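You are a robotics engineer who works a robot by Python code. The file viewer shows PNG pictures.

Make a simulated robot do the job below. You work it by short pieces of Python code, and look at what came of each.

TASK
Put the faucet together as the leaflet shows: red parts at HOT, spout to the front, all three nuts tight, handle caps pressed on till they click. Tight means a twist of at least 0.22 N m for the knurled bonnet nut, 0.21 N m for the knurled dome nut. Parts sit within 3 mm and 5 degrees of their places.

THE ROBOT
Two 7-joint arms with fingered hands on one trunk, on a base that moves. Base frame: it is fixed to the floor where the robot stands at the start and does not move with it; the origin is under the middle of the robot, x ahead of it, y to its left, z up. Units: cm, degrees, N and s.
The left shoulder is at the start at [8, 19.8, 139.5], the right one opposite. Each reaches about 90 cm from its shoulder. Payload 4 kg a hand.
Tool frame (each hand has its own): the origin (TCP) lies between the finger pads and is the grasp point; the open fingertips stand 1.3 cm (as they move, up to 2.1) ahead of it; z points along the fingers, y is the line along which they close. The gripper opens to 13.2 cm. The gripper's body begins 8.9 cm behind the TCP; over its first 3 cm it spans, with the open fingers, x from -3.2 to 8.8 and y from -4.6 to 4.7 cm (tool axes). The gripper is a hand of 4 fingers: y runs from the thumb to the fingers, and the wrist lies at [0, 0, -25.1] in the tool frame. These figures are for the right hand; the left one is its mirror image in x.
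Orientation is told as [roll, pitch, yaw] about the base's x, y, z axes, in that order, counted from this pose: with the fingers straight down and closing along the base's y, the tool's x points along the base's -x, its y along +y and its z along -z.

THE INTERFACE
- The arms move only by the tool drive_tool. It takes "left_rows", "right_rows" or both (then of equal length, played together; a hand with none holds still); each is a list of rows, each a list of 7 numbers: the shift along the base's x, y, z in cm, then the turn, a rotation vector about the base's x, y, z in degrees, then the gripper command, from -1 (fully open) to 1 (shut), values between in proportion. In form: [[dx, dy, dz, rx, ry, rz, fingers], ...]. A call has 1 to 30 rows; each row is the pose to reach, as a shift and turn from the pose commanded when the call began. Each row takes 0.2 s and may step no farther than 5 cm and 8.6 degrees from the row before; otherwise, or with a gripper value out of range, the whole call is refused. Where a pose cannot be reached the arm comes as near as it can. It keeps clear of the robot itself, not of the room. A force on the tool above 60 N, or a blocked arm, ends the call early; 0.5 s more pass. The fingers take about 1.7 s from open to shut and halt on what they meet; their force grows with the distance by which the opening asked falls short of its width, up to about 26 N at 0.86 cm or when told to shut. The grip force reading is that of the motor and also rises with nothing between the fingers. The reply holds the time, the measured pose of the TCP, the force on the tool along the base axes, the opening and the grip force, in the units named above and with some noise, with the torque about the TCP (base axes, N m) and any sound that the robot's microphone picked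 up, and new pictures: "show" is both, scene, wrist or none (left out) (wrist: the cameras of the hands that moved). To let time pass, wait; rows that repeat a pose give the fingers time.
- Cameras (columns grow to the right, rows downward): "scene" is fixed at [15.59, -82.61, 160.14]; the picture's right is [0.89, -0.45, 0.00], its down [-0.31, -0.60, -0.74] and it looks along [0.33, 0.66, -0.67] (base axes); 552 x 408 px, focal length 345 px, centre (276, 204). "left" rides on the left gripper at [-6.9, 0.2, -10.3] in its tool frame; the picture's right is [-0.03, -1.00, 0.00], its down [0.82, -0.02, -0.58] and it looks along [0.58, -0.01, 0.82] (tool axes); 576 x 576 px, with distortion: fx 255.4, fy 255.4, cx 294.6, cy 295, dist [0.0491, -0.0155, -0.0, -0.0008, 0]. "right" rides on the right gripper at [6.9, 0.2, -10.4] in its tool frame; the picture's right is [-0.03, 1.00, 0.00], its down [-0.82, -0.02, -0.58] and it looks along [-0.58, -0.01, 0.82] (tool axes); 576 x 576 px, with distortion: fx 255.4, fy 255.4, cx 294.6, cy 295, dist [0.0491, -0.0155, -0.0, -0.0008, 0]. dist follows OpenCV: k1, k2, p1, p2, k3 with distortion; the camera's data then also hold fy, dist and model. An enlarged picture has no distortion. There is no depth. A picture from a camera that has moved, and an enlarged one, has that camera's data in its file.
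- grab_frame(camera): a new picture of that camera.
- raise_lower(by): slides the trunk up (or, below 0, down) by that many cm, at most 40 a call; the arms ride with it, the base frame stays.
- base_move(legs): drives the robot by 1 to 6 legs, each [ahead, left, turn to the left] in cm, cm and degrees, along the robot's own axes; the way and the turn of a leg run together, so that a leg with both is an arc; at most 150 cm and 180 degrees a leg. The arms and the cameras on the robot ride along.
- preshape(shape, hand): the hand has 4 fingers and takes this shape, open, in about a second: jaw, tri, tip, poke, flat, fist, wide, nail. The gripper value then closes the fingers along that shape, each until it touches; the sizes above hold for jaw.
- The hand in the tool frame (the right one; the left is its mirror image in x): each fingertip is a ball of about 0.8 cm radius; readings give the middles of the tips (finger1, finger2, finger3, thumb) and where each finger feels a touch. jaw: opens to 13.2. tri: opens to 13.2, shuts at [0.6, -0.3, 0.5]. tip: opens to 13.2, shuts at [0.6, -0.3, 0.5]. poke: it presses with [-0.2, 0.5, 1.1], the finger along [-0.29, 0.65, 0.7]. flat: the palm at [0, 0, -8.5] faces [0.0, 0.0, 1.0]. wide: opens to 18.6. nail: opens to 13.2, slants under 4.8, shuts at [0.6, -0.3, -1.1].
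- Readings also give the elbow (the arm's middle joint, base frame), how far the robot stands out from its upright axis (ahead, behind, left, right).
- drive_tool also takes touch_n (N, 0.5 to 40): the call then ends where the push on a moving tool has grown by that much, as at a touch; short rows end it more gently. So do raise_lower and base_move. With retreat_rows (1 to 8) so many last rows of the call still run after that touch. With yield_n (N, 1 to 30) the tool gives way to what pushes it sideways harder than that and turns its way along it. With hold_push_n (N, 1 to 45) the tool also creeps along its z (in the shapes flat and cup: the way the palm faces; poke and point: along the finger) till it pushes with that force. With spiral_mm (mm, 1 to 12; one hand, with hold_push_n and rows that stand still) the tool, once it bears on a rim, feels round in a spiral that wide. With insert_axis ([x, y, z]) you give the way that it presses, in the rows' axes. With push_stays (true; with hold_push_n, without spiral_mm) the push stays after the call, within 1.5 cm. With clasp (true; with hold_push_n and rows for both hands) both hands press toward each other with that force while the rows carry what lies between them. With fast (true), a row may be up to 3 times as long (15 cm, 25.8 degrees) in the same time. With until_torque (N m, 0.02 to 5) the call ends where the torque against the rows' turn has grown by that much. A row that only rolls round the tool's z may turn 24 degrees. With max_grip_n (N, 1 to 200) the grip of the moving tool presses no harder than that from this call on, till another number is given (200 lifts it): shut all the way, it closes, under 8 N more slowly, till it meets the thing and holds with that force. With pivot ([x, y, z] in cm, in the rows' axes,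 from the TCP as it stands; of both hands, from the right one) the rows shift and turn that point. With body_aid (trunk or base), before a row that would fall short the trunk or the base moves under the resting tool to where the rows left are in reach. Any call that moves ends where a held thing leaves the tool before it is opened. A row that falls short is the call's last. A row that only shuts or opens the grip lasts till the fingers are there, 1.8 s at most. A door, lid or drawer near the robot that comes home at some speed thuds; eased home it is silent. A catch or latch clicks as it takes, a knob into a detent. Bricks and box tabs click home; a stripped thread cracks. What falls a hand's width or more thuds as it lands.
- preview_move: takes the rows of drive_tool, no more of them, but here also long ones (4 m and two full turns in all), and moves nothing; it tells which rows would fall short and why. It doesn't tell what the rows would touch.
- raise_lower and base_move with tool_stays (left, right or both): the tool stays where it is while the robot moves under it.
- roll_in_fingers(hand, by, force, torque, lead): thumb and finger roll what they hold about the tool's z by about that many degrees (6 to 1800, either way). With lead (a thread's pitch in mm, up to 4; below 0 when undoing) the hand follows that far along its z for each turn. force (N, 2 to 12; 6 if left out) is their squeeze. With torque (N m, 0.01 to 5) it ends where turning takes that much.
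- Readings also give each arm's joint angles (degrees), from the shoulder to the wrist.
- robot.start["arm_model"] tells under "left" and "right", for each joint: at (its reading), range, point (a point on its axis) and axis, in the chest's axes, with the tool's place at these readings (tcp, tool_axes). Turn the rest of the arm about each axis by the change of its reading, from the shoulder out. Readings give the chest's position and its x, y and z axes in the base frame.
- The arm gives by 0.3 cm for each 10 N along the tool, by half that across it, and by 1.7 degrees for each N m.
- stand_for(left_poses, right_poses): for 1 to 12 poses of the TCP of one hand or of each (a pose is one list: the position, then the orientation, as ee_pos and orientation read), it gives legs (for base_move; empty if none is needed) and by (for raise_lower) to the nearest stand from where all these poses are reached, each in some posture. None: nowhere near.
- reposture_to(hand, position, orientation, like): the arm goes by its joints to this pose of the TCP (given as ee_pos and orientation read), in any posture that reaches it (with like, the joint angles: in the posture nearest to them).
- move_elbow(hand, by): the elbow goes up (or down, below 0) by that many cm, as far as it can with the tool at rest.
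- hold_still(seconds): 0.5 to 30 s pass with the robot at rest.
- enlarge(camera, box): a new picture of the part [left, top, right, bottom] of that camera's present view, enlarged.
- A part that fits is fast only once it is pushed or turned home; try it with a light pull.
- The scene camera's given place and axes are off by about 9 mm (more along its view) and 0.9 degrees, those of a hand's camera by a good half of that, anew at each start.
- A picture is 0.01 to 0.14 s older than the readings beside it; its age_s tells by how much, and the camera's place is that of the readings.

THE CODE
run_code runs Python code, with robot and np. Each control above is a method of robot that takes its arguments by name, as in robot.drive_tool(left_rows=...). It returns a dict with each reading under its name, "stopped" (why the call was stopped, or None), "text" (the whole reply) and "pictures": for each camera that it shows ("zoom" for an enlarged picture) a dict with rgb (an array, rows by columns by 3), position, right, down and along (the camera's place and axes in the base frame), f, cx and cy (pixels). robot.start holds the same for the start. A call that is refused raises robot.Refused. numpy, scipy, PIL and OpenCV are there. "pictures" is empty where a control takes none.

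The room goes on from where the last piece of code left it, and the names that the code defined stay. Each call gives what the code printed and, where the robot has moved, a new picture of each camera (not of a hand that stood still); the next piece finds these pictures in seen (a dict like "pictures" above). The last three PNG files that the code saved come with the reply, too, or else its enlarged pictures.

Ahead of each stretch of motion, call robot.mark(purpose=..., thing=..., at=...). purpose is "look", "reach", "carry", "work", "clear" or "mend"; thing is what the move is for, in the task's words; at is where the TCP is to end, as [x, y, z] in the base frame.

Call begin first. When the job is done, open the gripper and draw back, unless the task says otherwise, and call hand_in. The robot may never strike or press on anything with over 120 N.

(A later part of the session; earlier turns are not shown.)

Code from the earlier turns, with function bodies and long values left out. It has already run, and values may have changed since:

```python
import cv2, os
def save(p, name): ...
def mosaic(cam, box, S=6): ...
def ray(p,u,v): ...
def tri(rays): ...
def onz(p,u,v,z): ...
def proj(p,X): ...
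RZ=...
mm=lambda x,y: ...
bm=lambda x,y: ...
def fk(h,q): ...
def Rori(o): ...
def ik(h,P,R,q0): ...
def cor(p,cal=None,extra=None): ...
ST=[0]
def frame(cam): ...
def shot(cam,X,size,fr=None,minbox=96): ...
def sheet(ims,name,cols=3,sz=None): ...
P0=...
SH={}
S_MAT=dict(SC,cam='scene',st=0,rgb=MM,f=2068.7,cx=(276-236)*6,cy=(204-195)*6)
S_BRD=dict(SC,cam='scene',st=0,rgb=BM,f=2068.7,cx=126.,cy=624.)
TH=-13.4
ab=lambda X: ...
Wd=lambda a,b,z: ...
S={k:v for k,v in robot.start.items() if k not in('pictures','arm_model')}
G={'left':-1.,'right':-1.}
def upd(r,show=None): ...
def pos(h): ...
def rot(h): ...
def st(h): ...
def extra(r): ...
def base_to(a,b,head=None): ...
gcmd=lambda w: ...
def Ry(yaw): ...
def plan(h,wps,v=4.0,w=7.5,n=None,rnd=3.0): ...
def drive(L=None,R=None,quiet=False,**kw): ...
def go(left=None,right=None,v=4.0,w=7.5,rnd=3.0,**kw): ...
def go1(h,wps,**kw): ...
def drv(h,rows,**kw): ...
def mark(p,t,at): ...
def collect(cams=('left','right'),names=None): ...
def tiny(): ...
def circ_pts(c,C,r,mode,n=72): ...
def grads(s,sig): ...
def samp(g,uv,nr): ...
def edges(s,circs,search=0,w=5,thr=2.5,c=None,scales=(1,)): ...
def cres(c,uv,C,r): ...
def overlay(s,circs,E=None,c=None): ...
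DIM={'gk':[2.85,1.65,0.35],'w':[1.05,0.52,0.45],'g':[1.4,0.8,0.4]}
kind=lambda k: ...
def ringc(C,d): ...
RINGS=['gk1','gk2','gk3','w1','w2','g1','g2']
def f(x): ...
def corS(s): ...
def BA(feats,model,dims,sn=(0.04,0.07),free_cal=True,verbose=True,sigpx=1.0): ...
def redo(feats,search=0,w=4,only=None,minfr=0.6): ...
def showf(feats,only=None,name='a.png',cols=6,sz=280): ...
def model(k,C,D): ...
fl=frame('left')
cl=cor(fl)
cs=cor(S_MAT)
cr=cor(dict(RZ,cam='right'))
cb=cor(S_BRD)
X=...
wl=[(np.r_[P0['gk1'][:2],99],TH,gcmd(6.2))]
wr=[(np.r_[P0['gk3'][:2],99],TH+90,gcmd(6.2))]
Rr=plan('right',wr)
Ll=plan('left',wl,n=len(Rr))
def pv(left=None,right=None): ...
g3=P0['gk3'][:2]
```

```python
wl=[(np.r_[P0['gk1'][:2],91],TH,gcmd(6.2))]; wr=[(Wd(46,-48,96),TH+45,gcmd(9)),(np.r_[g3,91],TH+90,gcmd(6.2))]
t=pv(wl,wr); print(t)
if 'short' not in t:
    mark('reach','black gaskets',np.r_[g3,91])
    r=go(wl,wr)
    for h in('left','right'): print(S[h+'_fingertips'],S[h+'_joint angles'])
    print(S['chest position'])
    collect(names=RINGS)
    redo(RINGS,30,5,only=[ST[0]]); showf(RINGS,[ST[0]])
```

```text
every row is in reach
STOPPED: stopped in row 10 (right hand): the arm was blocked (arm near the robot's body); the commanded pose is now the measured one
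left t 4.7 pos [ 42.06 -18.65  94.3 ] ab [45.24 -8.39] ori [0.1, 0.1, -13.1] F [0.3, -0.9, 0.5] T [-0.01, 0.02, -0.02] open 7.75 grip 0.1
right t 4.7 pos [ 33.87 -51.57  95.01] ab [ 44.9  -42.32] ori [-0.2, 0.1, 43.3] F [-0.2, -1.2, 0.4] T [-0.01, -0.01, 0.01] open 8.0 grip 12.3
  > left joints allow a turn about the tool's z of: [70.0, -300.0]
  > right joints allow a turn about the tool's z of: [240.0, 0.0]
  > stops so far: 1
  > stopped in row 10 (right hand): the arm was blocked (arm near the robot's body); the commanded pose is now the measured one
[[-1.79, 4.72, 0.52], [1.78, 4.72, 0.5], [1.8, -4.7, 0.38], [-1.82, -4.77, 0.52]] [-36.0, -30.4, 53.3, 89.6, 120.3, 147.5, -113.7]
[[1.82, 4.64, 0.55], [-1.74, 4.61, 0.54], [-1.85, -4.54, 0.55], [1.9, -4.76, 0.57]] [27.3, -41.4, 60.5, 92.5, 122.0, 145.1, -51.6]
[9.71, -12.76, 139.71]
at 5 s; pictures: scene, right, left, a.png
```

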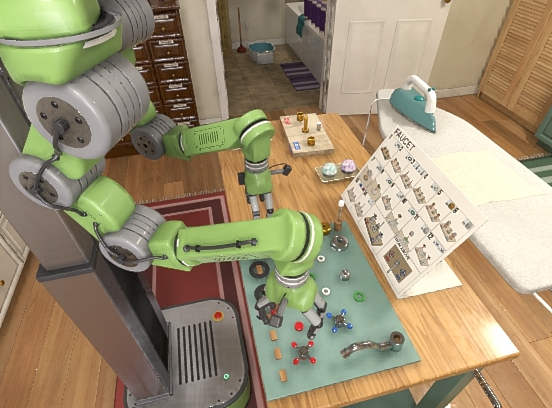

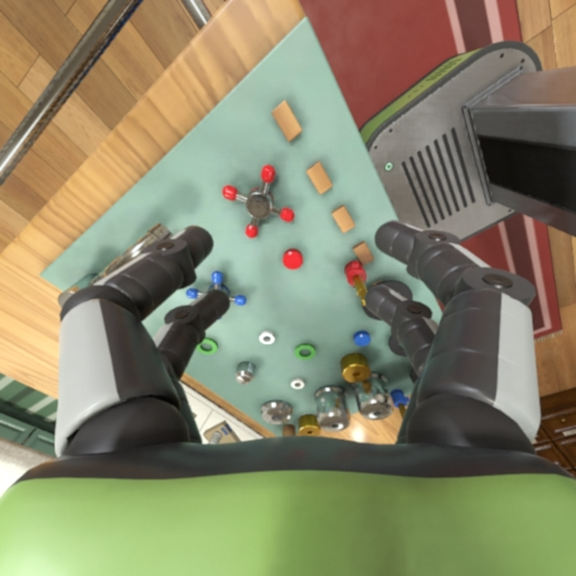

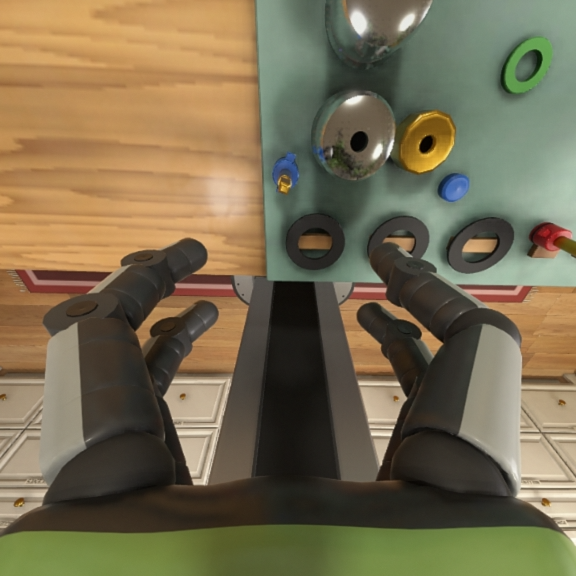

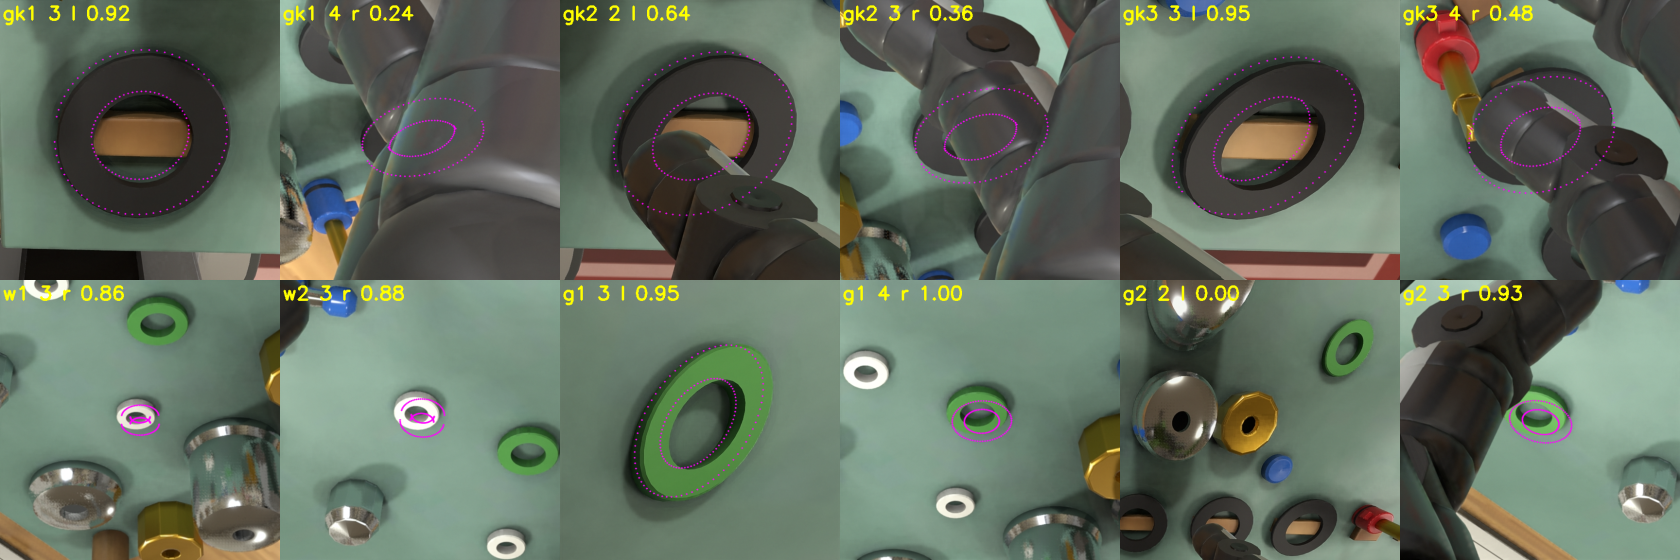

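```python
def bad(*pairs):
    for k,i in pairs: SH[k][i]['bad']=True; SH[k][i]['use']=False
bad(('gk1',4),('gk2',3),('gk3',4),('g2',2),('gk2',2))
BA(RINGS,model,['gk','w','g'],verbose=False,sigpx=2); redo(RINGS,0,3); BA(RINGS,model,['gk','w','g'])
mark('mend','black gaskets',pos('right'))
r=upd(robot.base_move(legs=[[-8,0,0]],tool_stays='both')); extra(r); st('left'); st('right'); print(S['robot x, y, heading'],S['right_joint angles'],S['left_joint angles'])
G['left']=gcmd(7.8); G['right']=gcmd(8)
wl=[(np.r_[P0['gk1'][:2],90.5],TH,gcmd(6.2))]; wr=[(np.r_[P0['gk3'][:2],90.5],TH+90,gcmd(6.2))]
t=pv(wl,wr); print(t)
if 'short' not in t:
    mark('reach','black gaskets',wr[0][0])
    r=go(wl,wr,v=3)
    for h in('left','right'): print(S[h+'_fingertips'],S[h+'_joint angles'])
    print(S['chest position'])
    collect(names=RINGS)
    redo(RINGS,30,5,only=[ST[0]]); showf(RINGS,[ST[0]])
```

```text
scene [-0.15  0.55  0.48 -0.08 -0.32  0.5 ] +- [0.31 0.34 0.31 0.18 0.19 0.14]
left [ 0.1  -0.58 -0.52  0.11  0.49  0.57] +- [0.14 0.2  0.26 0.13 0.12 0.14]
right [-0.19  0.38 -0.14 -0.22  0.32  0.28] +- [0.1  0.19 0.25 0.12 0.14 0.13]
gk1 [ 39.05 -20.3   81.52] +- [0.11 0.1  0.3 ] ab [ 42.69 -10.7 ]
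gk2 [ 37.1  -28.12  81.52] +- [0.1  0.09 0.3 ] ab [ 42.61 -18.76]
gk3 [ 35.23 -35.81  81.51] +- [0.09 0.09 0.3 ] ab [ 42.57 -26.68]
w1 [ 54.61 -32.42  80.93] +- [0.13 0.12 0.31] ab [ 60.64 -18.89]
w2 [ 49.95 -42.27  80.9 ] +- [0.12 0.11 0.3 ] ab [ 58.38 -29.55]
g1 [ 48.51 -36.56  80.93] +- [0.12 0.1  0.3 ] ab [ 55.66 -24.33]
g2 [ 56.74 -47.49  80.86] +- [0.14 0.12 0.31] ab [ 66.2  -33.05]
gk [2.87 1.65 0.34]
w [1.02 0.54 0.46]
g [1.44 0.85]
('left', 0) [ 0.01 -0.01 -0.    0.02  0.02 -0.01]
('left', 1) [ 0.02  0.06 -0.07 -0.04  0.05  0.08]
('left', 2) [-0.03 -0.06  0.07  0.02 -0.06 -0.05]
('right', 0) [-0.03 -0.06  0.    0.11 -0.05 -0.05]
('right', 1) [ 0.01  0.04 -0.01 -0.08  0.04  0.07]
('right', 2) [ 0.01  0.02  0.01 -0.04  0.02 -0.01]
med px []
  > stops so far: 1
left t 7.1 pos [ 42.24 -18.62  93.78] ab [45.41 -8.32] ori [0.1, 0.2, -13.1] F [-0.1, 0.1, 0.1] T [0.0, -0.02, 0.01] open 7.74 grip 0.1
right t 7.1 pos [ 33.97 -51.63  94.67] ab [ 45.01 -42.35] ori [-0.2, 0.1, 43.3] F [0.4, 0.3, -0.5] T [0.0, 0.02, 0.01] open 7.43 grip 0.1
[1.91, -10.9, -13.3] [21.3, -24.4, 56.8, 79.1, 122.0, 145.0, -45.5] [-28.8, -15.8, 50.1, 76.4, 123.3, 143.6, -117.9]
every row is in reach
left t 9.6 pos [ 38.82 -20.24  90.51] ab [ 42.45 -10.69] ori [0.1, 0.1, -13.1] F [-0.1, 0.2, -0.2] T [-0.02, 0.01, 0.0] open 6.19 grip 0.1
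right t 9.6 pos [ 35.14 -35.67  90.51] ab [ 42.45 -26.56] ori [0.1, 0.2, 76.6] F [-0.3, 0.0, 0.2] T [-0.02, 0.01, -0.01] open 6.33 grip 0.0
  > left joints allow a turn about the tool's z of: [70.0, -290.0]
  > right joints allow a turn about the tool's z of: [230.0, -140.0]
  > stops so far: 1
[[-1.83, 3.89, 0.5], [1.82, 3.87, 0.49], [1.82, -3.92, 0.55], [-1.78, -3.8, 0.55]] [-34.3, -15.7, 42.9, 79.8, 128.5, 136.6, -107.2]
[[1.82, 3.9, 0.5], [-1.85, 3.86, 0.52], [-1.79, -3.84, 0.45], [1.75, -3.93, 0.49]] [-6.0, -31.5, 49.7, 88.2, 129.1, 135.5, -44.5]
[1.97, -10.91, 139.69]
at 10 s; pictures: scene, right, left, a.png
```

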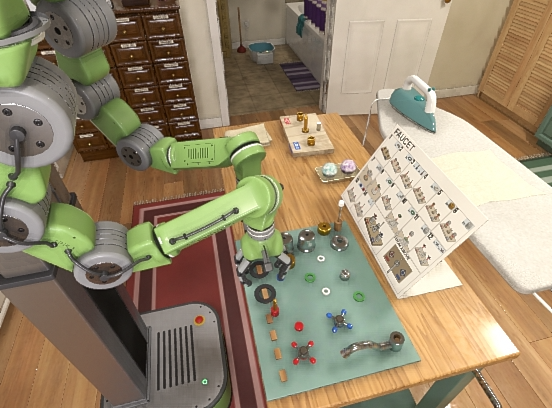

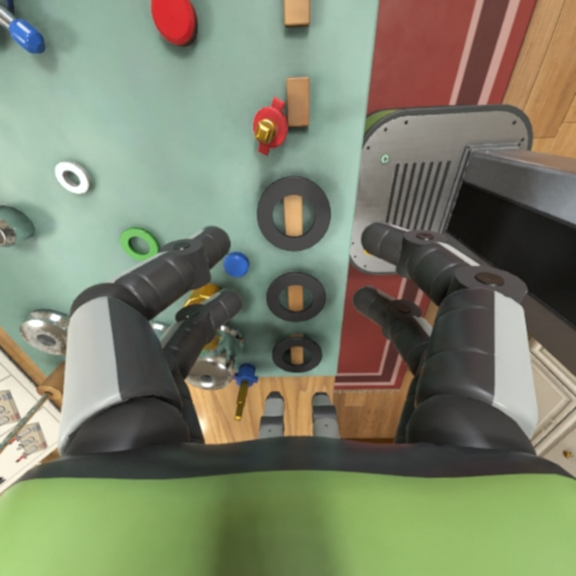

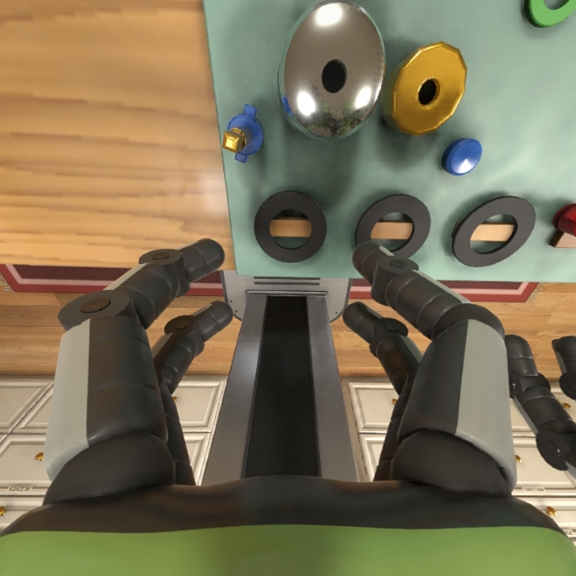

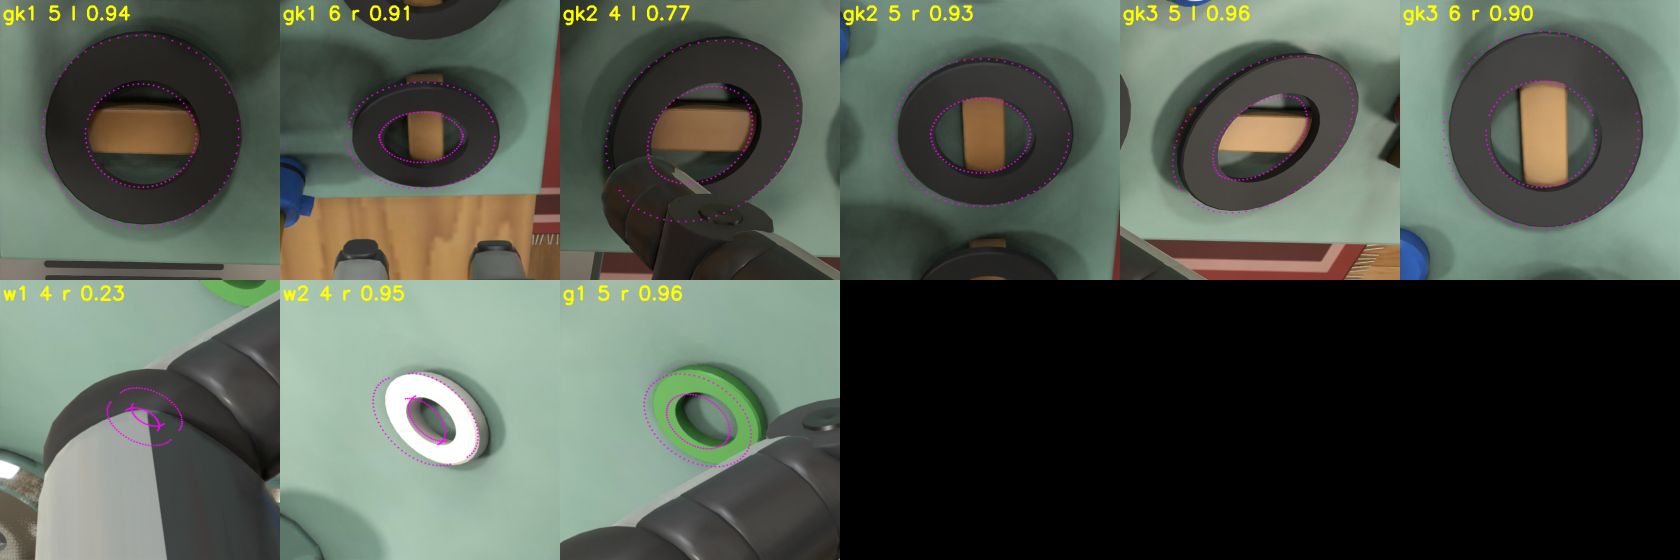

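```python
bad(('w1',4))
BA(RINGS,model,['gk','w','g'],verbose=False,sigpx=2); redo(RINGS,0,3); BA(RINGS,model,['gk','w','g'])
def tipsW(h): return pos(h)+np.array(S[h+'_fingertips'])@rot(h).T
def sph(c,X,r,n=48):
    d=X-c['position']; D=np.linalg.norm(d); d/=D; a=np.cross(d,[0.3,0.1,1]); a/=np.linalg.norm(a); b=np.cross(d,a); t=np.arange(n)*2*np.pi/n
    return proj(c,X-d*r*r/D+r*np.sqrt(1-(r/D)**2)*(np.outer(np.cos(t),a)+np.outer(np.sin(t),b)))
ims=[]; TIP={}
for h in('left','right'):
    fr=frame(h); R=rot(h)
    print(h,'cam in tool',R.T@(fr['position']-pos(h)), R.T@fr['along'],R.T@fr['right'])
    for i,X in enumerate(tipsW(h)):
        s=shot(h,X,3.5,fr); TIP[h,i]=(s,X); im=s['rgb'].copy()
        for u,v in sph(cor(s),X,.8): cv2.circle(im,(int(u),int(v)),3,(255,0,255),-1)
        ims.append(im)
sheet(ims,'a.png',4,400)
```

```text
scene [ 0.08  0.33  0.51 -0.28 -0.51  0.54] +- [0.27 0.31 0.28 0.14 0.17 0.11]
left [ 0.09 -0.45 -0.31  0.18  0.58  0.45] +- [0.1  0.18 0.25 0.1  0.1  0.12]
right [-0.15  0.36 -0.16 -0.09  0.21  0.15] +- [0.07 0.17 0.24 0.08 0.11 0.12]
gk1 [ 38.9  -20.32  81.43] +- [0.08 0.08 0.29] ab [ 42.55 -10.76]
gk2 [ 36.98 -28.15  81.43] +- [0.07 0.07 0.29] ab [ 42.5  -18.81]
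gk3 [ 35.13 -35.83  81.44] +- [0.06 0.06 0.29] ab [ 42.48 -26.72]
w1 [ 54.49 -32.43  80.8 ] +- [0.1  0.1  0.29] ab [ 60.52 -18.92]
w2 [ 49.85 -42.29  80.8 ] +- [0.09 0.09 0.29] ab [ 58.29 -29.58]
g1 [ 48.4  -36.58  80.83] +- [0.09 0.08 0.29] ab [ 55.55 -24.36]
g2 [ 56.65 -47.5   80.77] +- [0.11 0.11 0.3 ] ab [ 66.12 -33.08]
gk [2.87 1.65 0.34]
w [1.02 0.54 0.45]
g [1.44 0.85]
('left', 0) [ 0.02 -0.    0.    0.01  0.02  0.  ]
('left', 1) [ 0.03  0.06 -0.09 -0.01  0.07  0.08]
('left', 2) [-0.01 -0.08  0.04  0.04 -0.02 -0.04]
('left', 4) [-0.04  0.02  0.04 -0.03 -0.05 -0.03]
('right', 0) [-0.03 -0.06  0.    0.12 -0.05 -0.06]
('right', 1) [ 0.01  0.05 -0.01 -0.1   0.04  0.09]
('right', 2) [ 0.04  0.    0.02 -0.    0.09  0.01]
('right', 4) [-0.02  0.01 -0.01 -0.02 -0.07 -0.04]
med px []
left cam in tool [ -7.03   0.07 -10.33] [ 0.58 -0.01  0.82] [-0.03 -1.   -0.  ]
right cam in tool [  6.97   0.28 -10.22] [-0.58 -0.01  0.82] [-0.03  1.   -0.  ]
at 10 s; pictures: a.png
```

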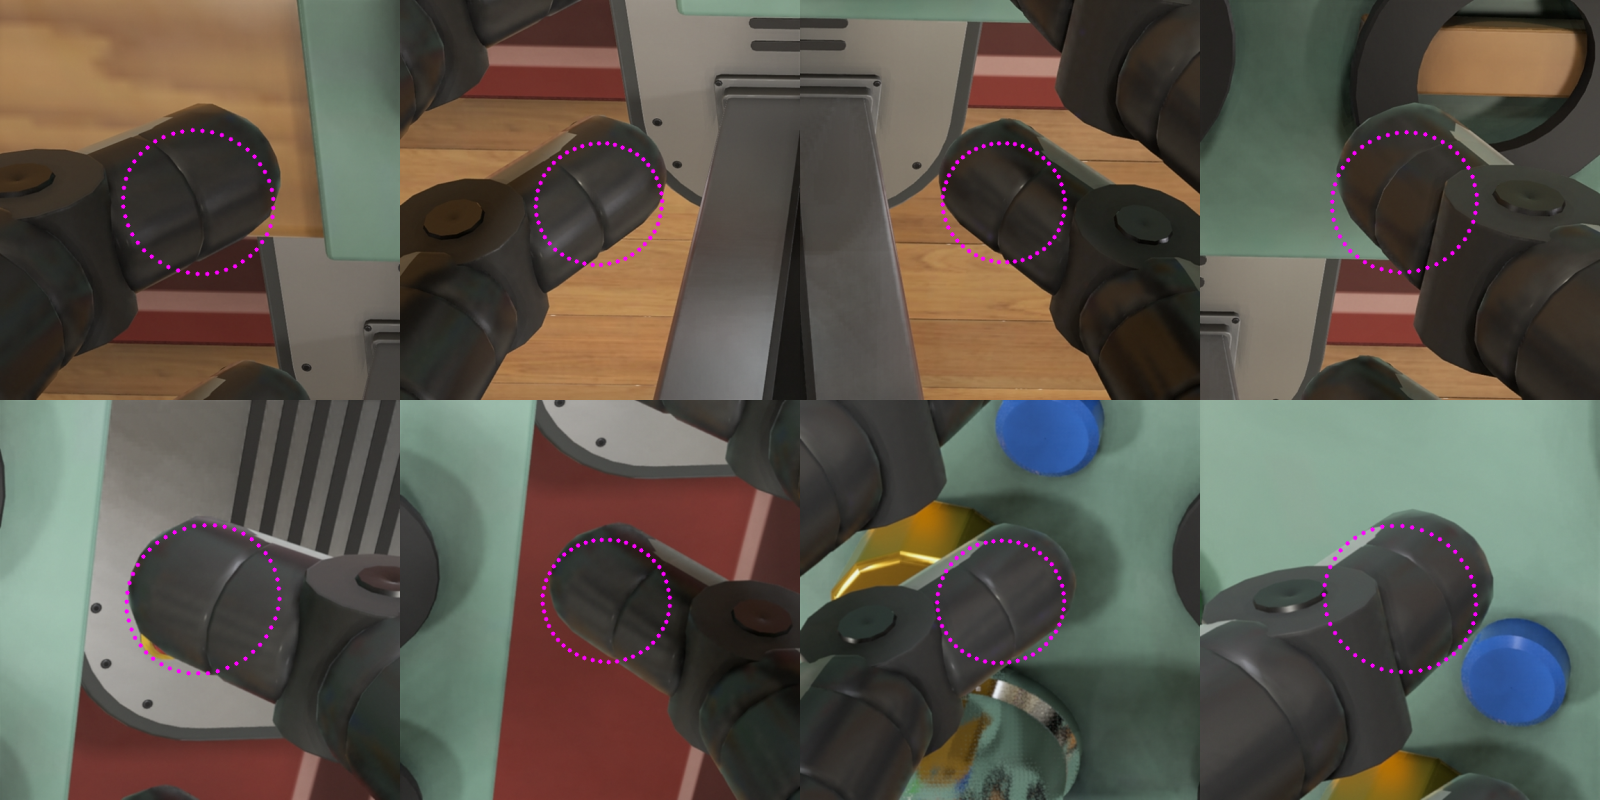

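```python
mark('reach','black gaskets',np.r_[P0['gk3'][:2],81.7])
r=go([(np.r_[P0['gk1'][:2],83.2],TH,None)],[(np.r_[P0['gk3'][:2],83.2],TH+90,None)],v=2.0)
collect(names=['gk1','gk2','gk3'])
redo(RINGS,20,4,only=[ST[0]],minfr=.5); showf(RINGS,[ST[0]],sz=400,cols=4)
```

```text
left t 11.2 pos [ 38.99 -20.29  83.12] ab [ 42.63 -10.7 ] ori [-0.1, -0.3, -13.5] F [0.9, -0.1, -0.3] T [-0.03, -0.01, 0.0] open 6.19 grip 0.0
right t 11.2 pos [ 35.14 -35.86  83.17] ab [ 42.49 -26.74] ori [-0.1, -0.4, 76.7] F [-0.4, -0.4, 0.2] T [-0.02, -0.02, -0.01] open 6.31 grip 0.0
  > left joints allow a turn about the tool's z of: [80.0, -270.0]
  > right joints allow a turn about the tool's z of: [210.0, -140.0]
  > stops so far: 1
at 11 s; pictures: scene, right, left, a.png
```

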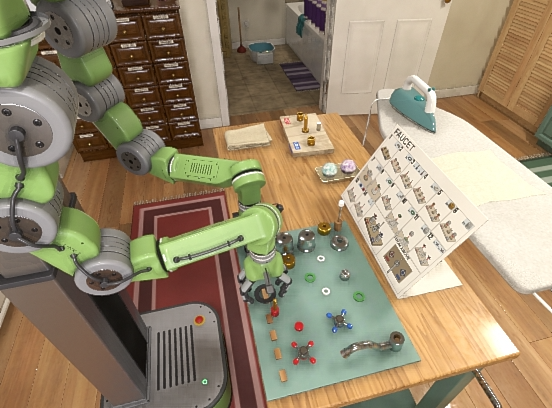

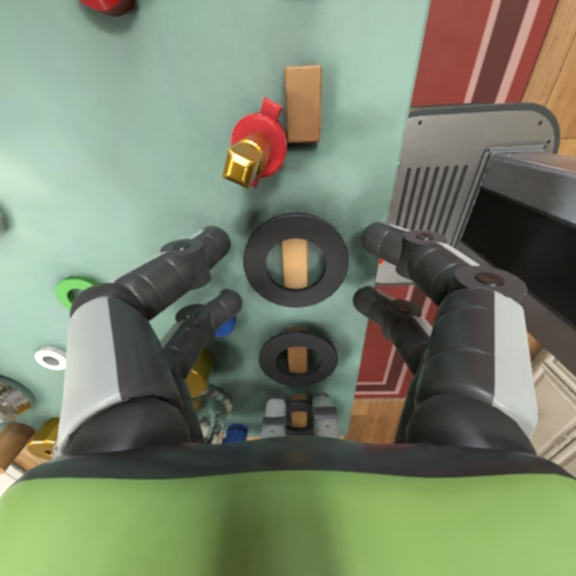

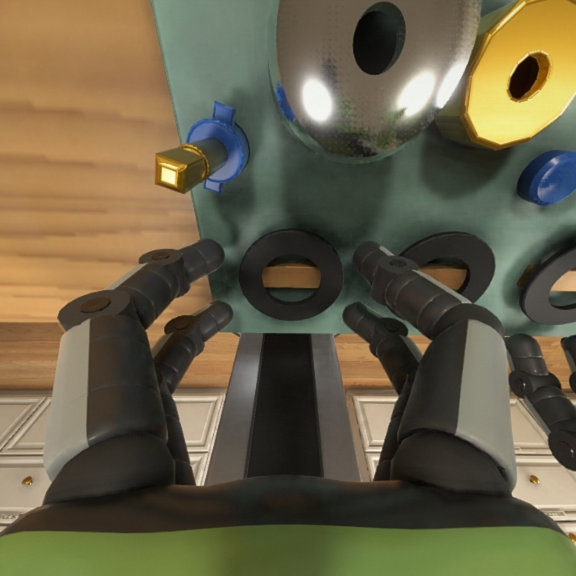

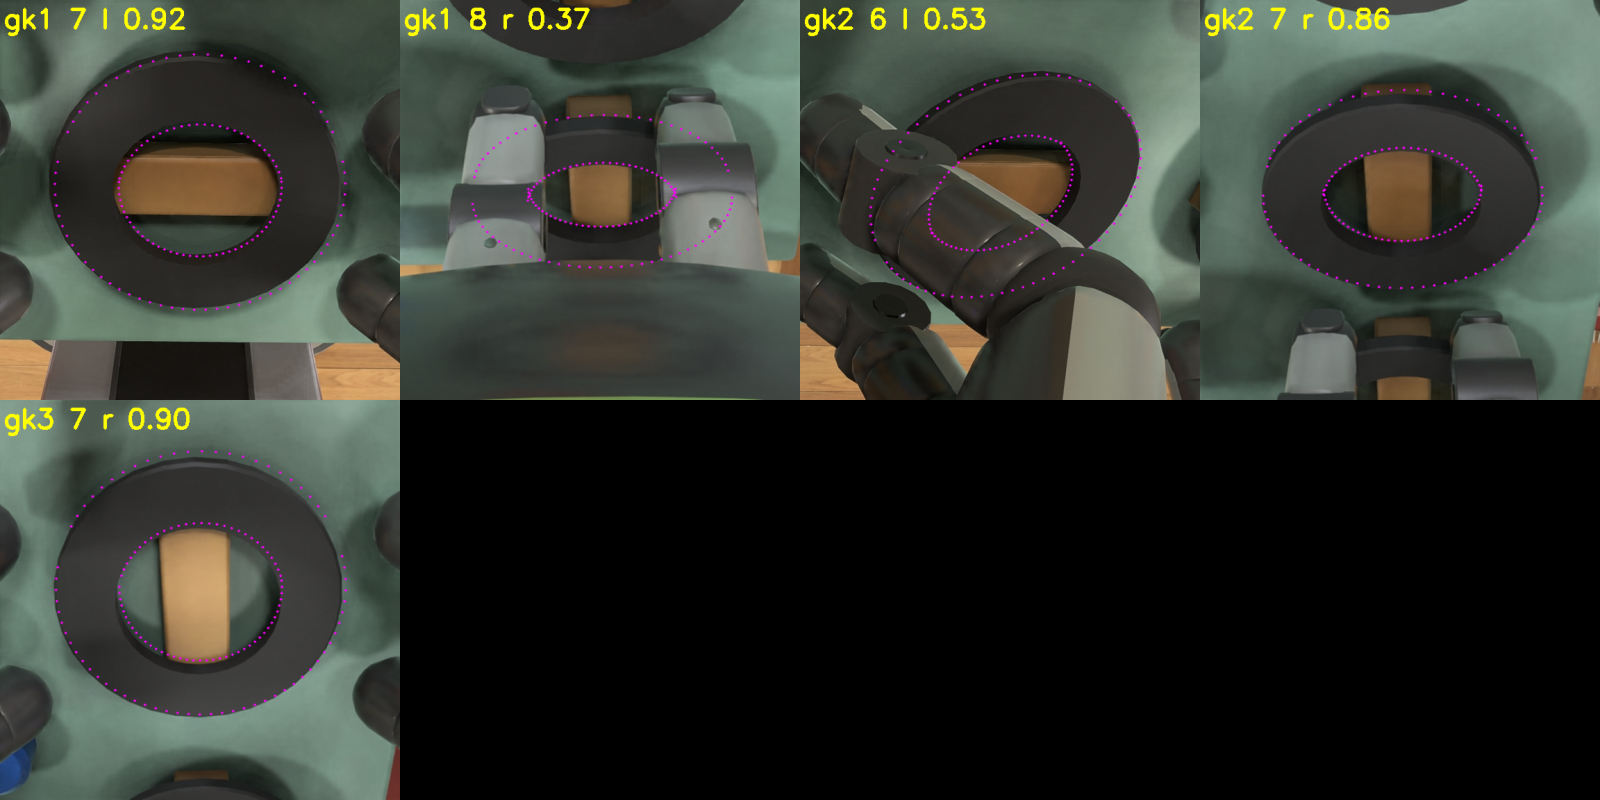

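```python
bad(('gk1',8),('gk2',6))
def down(h,d,step=0.25,touch=2.5,dxy=(0,0),**kw):
    n=int(np.ceil(d/step)); rows=[[dxy[0]*min(1,(i+1)/2),dxy[1]*min(1,(i+1)/2),-d*(i+1)/n,0,0,0,G[h]] for i in range(n)]
    return drv(h,rows,touch_n=touch,**kw)
def extra(r):
    known=('t:','left_','right_','trunk','robot x','stands','chest','left joints','right joints','stops so','stopped in')
    for l in r['text'].split('\n'):
        if not l.startswith(known) or 'touch' in l.split(':')[0] or 'feel' in l.split(':')[0]: print('  >',l)
r=down('right',2.1); print(r['text'])
r=down('left',2.1)
```

```text
STOPPED: stopped in row 6 (right hand): the force on the tool changed by as much as was asked; the commanded pose now lies on the row's line, as far along as the tool got
right t 12.9 pos [ 34.96 -35.86  82.14] ab [ 42.32 -26.78] ori [0.0, -0.4, 76.7] F [-0.6, 0.2, 2.1] T [0.01, 0.04, 0.0] open 6.26 grip 0.1
  > right_touch: [[1.83, 4.02, 1.52], [-1.8, 3.96, 1.48], -, -]
t: 12.9
left_ee_pos: [39.01, -20.28, 83.12]
left_orientation: [-0.1, -0.3, -13.5]
left_wrist_force: [0.1, 0.0, 0.6]
left_torque: [0.0, -0.02, 0.01]
left_opening: 6.19
left_finger_force: 0.1
left_shape: jaw
left_fingertips: [[-1.83, 3.89, 0.5], [1.82, 3.87, 0.49], [1.82, -3.92, 0.55], [-1.78, -3.8, 0.55]]
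left_joint angles: [-34.3, -11.2, 30.4, 77.0, 140.0, 118.1, -96.1]
left_elbow: [18.2, 2.49, 108.08]
right_ee_pos: [34.96, -35.86, 82.14]
right_orientation: [0.0, -0.4, 76.7]
right_wrist_force: [-0.6, 0.2, 2.1]
right_torque: [0.01, 0.04, 0.0]
right_opening: 6.26
right_finger_force: 0.1
right_shape: jaw
right_fingertips: [[1.82, 3.9, 0.5], [-1.73, 3.91, 0.58], [-1.79, -3.84, 0.45], [1.75, -3.93, 0.49]]
right_touch: [[1.83, 4.02, 1.52], [-1.8, 3.96, 1.48], -, -]
right_joint angles: [-5.3, -25.2, 35.4, 84.4, 141.5, 116.0, -33.1]
right_elbow: [4.62, -31.64, 108.01]
right joints allow a turn about the tool's z of: [210.0, -140.0]
trunk travel left (down, up): [-80.1, 3.9]
robot x, y, heading: [1.93, -10.9, -13.3]
stands out: [47.7, 27.5, 29.3, 27.5]
chest position: [1.99, -10.91, 139.69]
chest axes: [[0.974, -0.2266, -0.0013], [0.2266, 0.974, 0.0004], [0.0012, -0.0007, 1.0]]
stops so far: 1
stopped in row 6 (right hand): the force on the tool changed by as much as was asked; the commanded pose now lies on the row's line, as far along as the tool got
STOPPED: stopped in row 6 (left hand): the force on the tool changed by as much as was asked; the commanded pose now lies on the row's line, as far along as the tool got
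left t 14.6 pos [ 38.94 -20.28  82.3 ] ab [ 42.58 -10.7 ] ori [-0.1, -0.2, -13.5] F [1.3, -0.1, 0.6] T [0.0, 0.01, -0.02] open 6.24 grip 0.0
  > left_touch: [-, [1.84, 3.96, 1.41], [1.93, -4.05, 1.41], -]
  > right_touch: [[1.8, 4.01, 1.33], [-1.88, 4.0, 1.47], -, -]
at 15 s; pictures: scene, right, left
```

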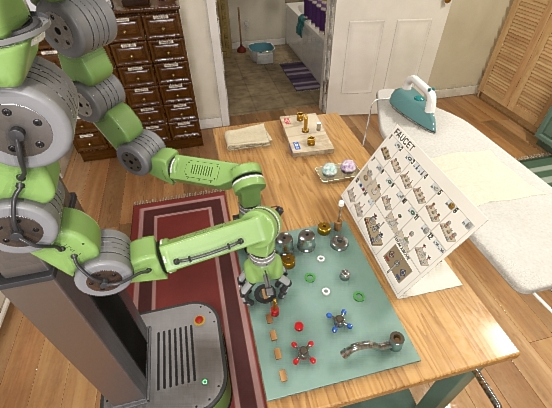

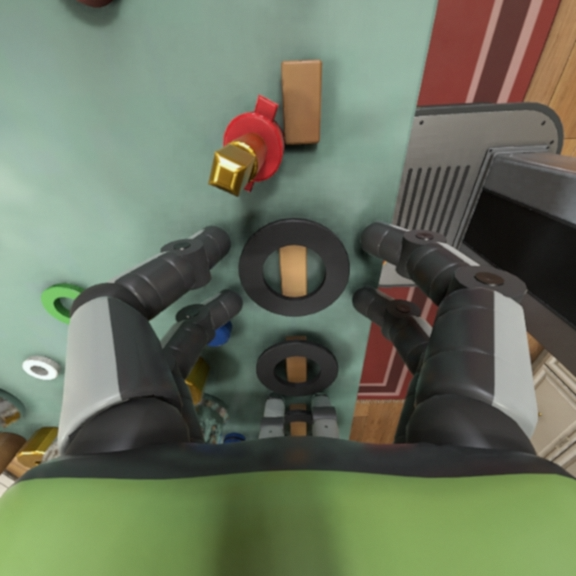

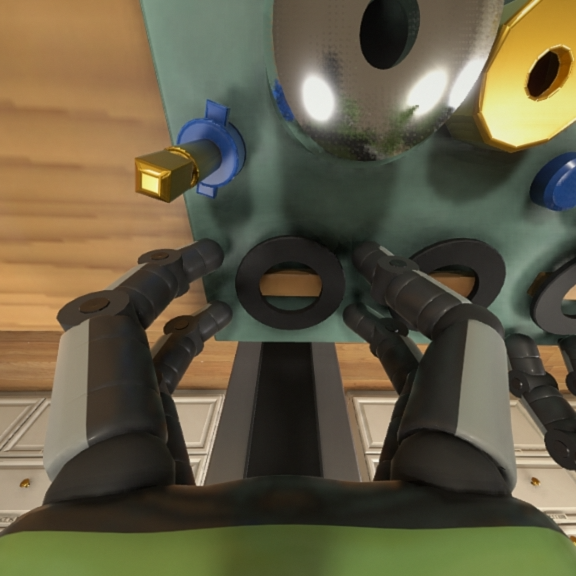

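```python
collect(names=['gk1','gk3']); redo(RINGS,20,4,only=[ST[0]],minfr=.75); stG=ST[0]
mark('reach','black gaskets',pos('right'))
g=gcmd(3.4)
r=drive([[0,0,0.03,0,0,0,g]]*2,[[0,0,0.08,0,0,0,g]]*2,max_grip_n=8)
for h in('left','right'): print(S[h+'_fingertips'])
sheet([shot(h,pos(h)-[0,0,.5],9) for h in('left','right')],'a.png')
```

```text
left t 15.9 pos [ 39.   -20.19  82.23] ab [ 42.62 -10.6 ] ori [-0.1, -0.3, -13.5] F [0.9, 0.7, 0.8] T [0.03, -0.01, 0.0] open 4.18 grip 8.0
right t 15.9 pos [ 35.02 -35.91  82.32] ab [ 42.39 -26.82] ori [-0.1, -0.4, 76.7] F [-0.4, 0.6, 0.7] T [0.04, 0.02, -0.02] open 4.43 grip 8.5
  > left_touch: [[-1.49, 2.4, 0.52], [1.78, 2.47, 0.57], [1.46, -2.5, 0.49], [-1.56, -2.42, 0.52]]
  > right_touch: [[1.51, 2.51, 0.49], [-1.54, 2.41, 0.47], [-1.42, -2.43, 0.36], [1.65, -2.36, 0.49]]
[[-1.76, 2.84, 0.44], [1.77, 2.98, 0.52], [1.76, -2.94, 0.57], [-1.95, -2.79, 0.51]]
[[1.83, 2.89, 0.52], [-1.85, 2.86, 0.5], [-1.78, -2.76, 0.37], [1.92, -2.92, 0.46]]
at 16 s; pictures: scene, right, left, a.png
```

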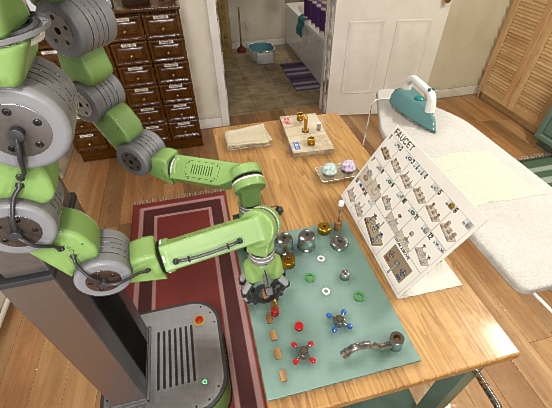

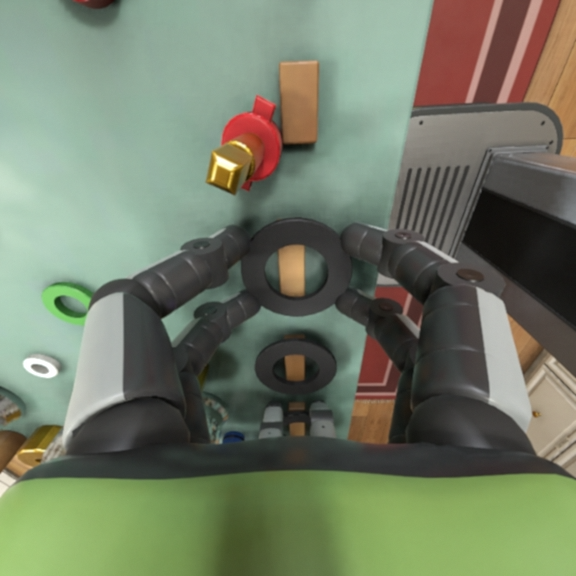

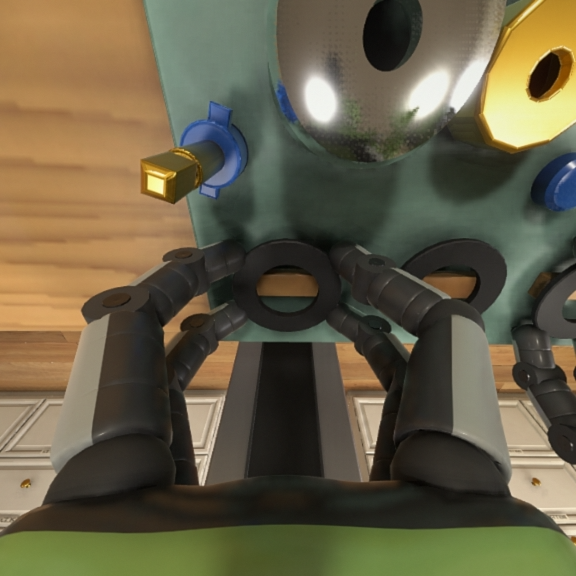

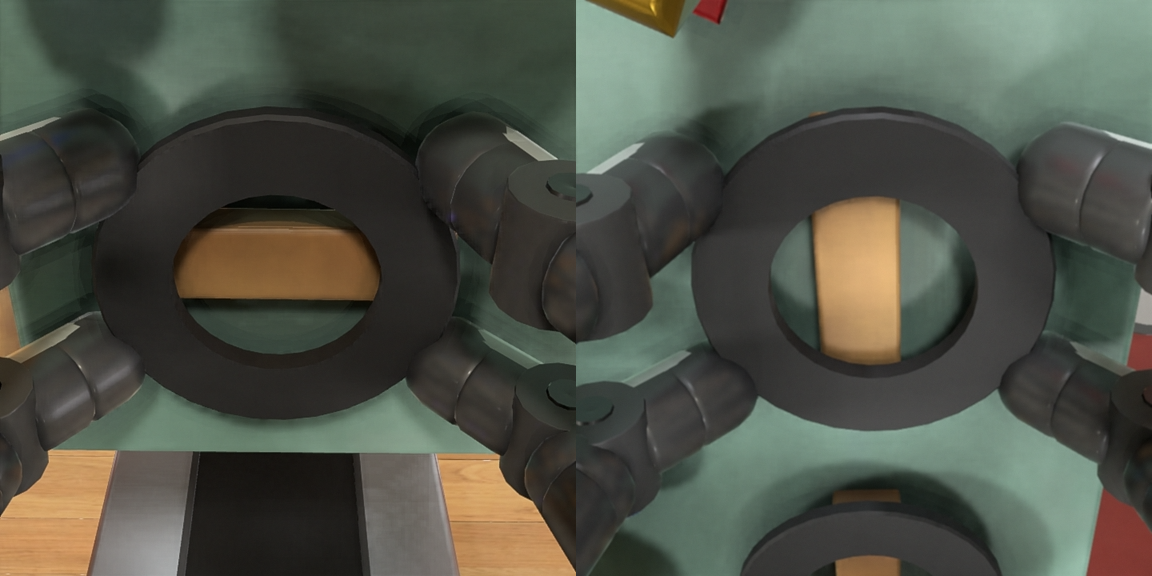

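```python
HELD={}
HELD['left']=[shot('left',pos('left')-[0,0,.5],9)]; HELD['right']=[shot('right',pos('right')-[0,0,.5],9)]
def robf(x,y,z):
    bx,by,hd=S['robot x, y, heading']; c,s=np.cos(np.radians(hd)),np.sin(np.radians(hd))
    return np.array([bx+c*x-s*y,by+s*x+c*y,z])
up=lambda h,z: np.r_[pos(h)[:2],z]
wl=[(up('left',90.5),None,None),(robf(50,12,96),TH+90,None)]; wr=[(up('right',90.5),None,None),(robf(50,-12,96),TH+90,None)]
t=pv(wl,wr); print(t)
if 'short' not in t:
    mark('carry','black gaskets',Wd(75,37,92))
    r=go(wl,wr,v=3)
    collect(cams=('left','right'),names=['gk2','w1','w2','g1','g2']); redo(RINGS,20,4,only=[ST[0]],minfr=.75); stA=ST[0]
    showf(RINGS,[stA])
    r=base_to(13,47); st('left'); st('right')
```

```text
every row is in reach
left t 19.8 pos [ 53.28 -10.81  96.01] ab [54.33  1.83] ori [0.2, -0.1, 76.6] F [0.1, 0.0, -0.1] T [-0.01, -0.01, 0.0] open 4.24 grip 8.1
right t 19.8 pos [ 47.77 -34.03  95.91] ab [ 54.36 -22.03] ori [0.3, 0.4, 76.6] F [-0.1, -0.2, -0.1] T [0.01, -0.02, 0.01] open 4.43 grip 8.0
  > left_touch: [[-1.51, 2.4, 0.39], [1.7, 2.51, 0.57], [1.5, -2.49, 0.48], [-1.54, -2.39, 0.49]]
  > right_touch: [[1.43, 2.53, 0.47], [-1.55, 2.45, 0.46], [-1.54, -2.43, 0.51], [1.67, -2.48, 0.36]]
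base [12.39 46.98] -13.0 chest [23.42, 43.25, 139.66]
  > left_touch: [[-1.55, 2.39, 0.49], [1.71, 2.5, 0.54], [1.53, -2.4, 0.58], [-1.55, -2.34, 0.56]]
  > right_touch: [[1.47, 2.49, 0.45], [-1.61, 2.43, 0.49], [-1.51, -2.33, 0.42], [1.7, -2.44, 0.4]]
left t 23.9 pos [74.52 43.38 96.02] ab [62.44 59.47] ori [0.2, -0.1, 76.6] F [0.0, -0.2, 0.1] T [-0.03, 0.0, 0.01] open 4.26 grip 7.6
right t 23.9 pos [69.17 20.08 95.98] ab [62.63 35.56] ori [0.2, 0.4, 76.8] F [-0.6, 0.4, -0.3] T [0.02, 0.01, -0.04] open 4.42 grip 8.5
at 24 s; pictures: scene, right, left, a.png
```

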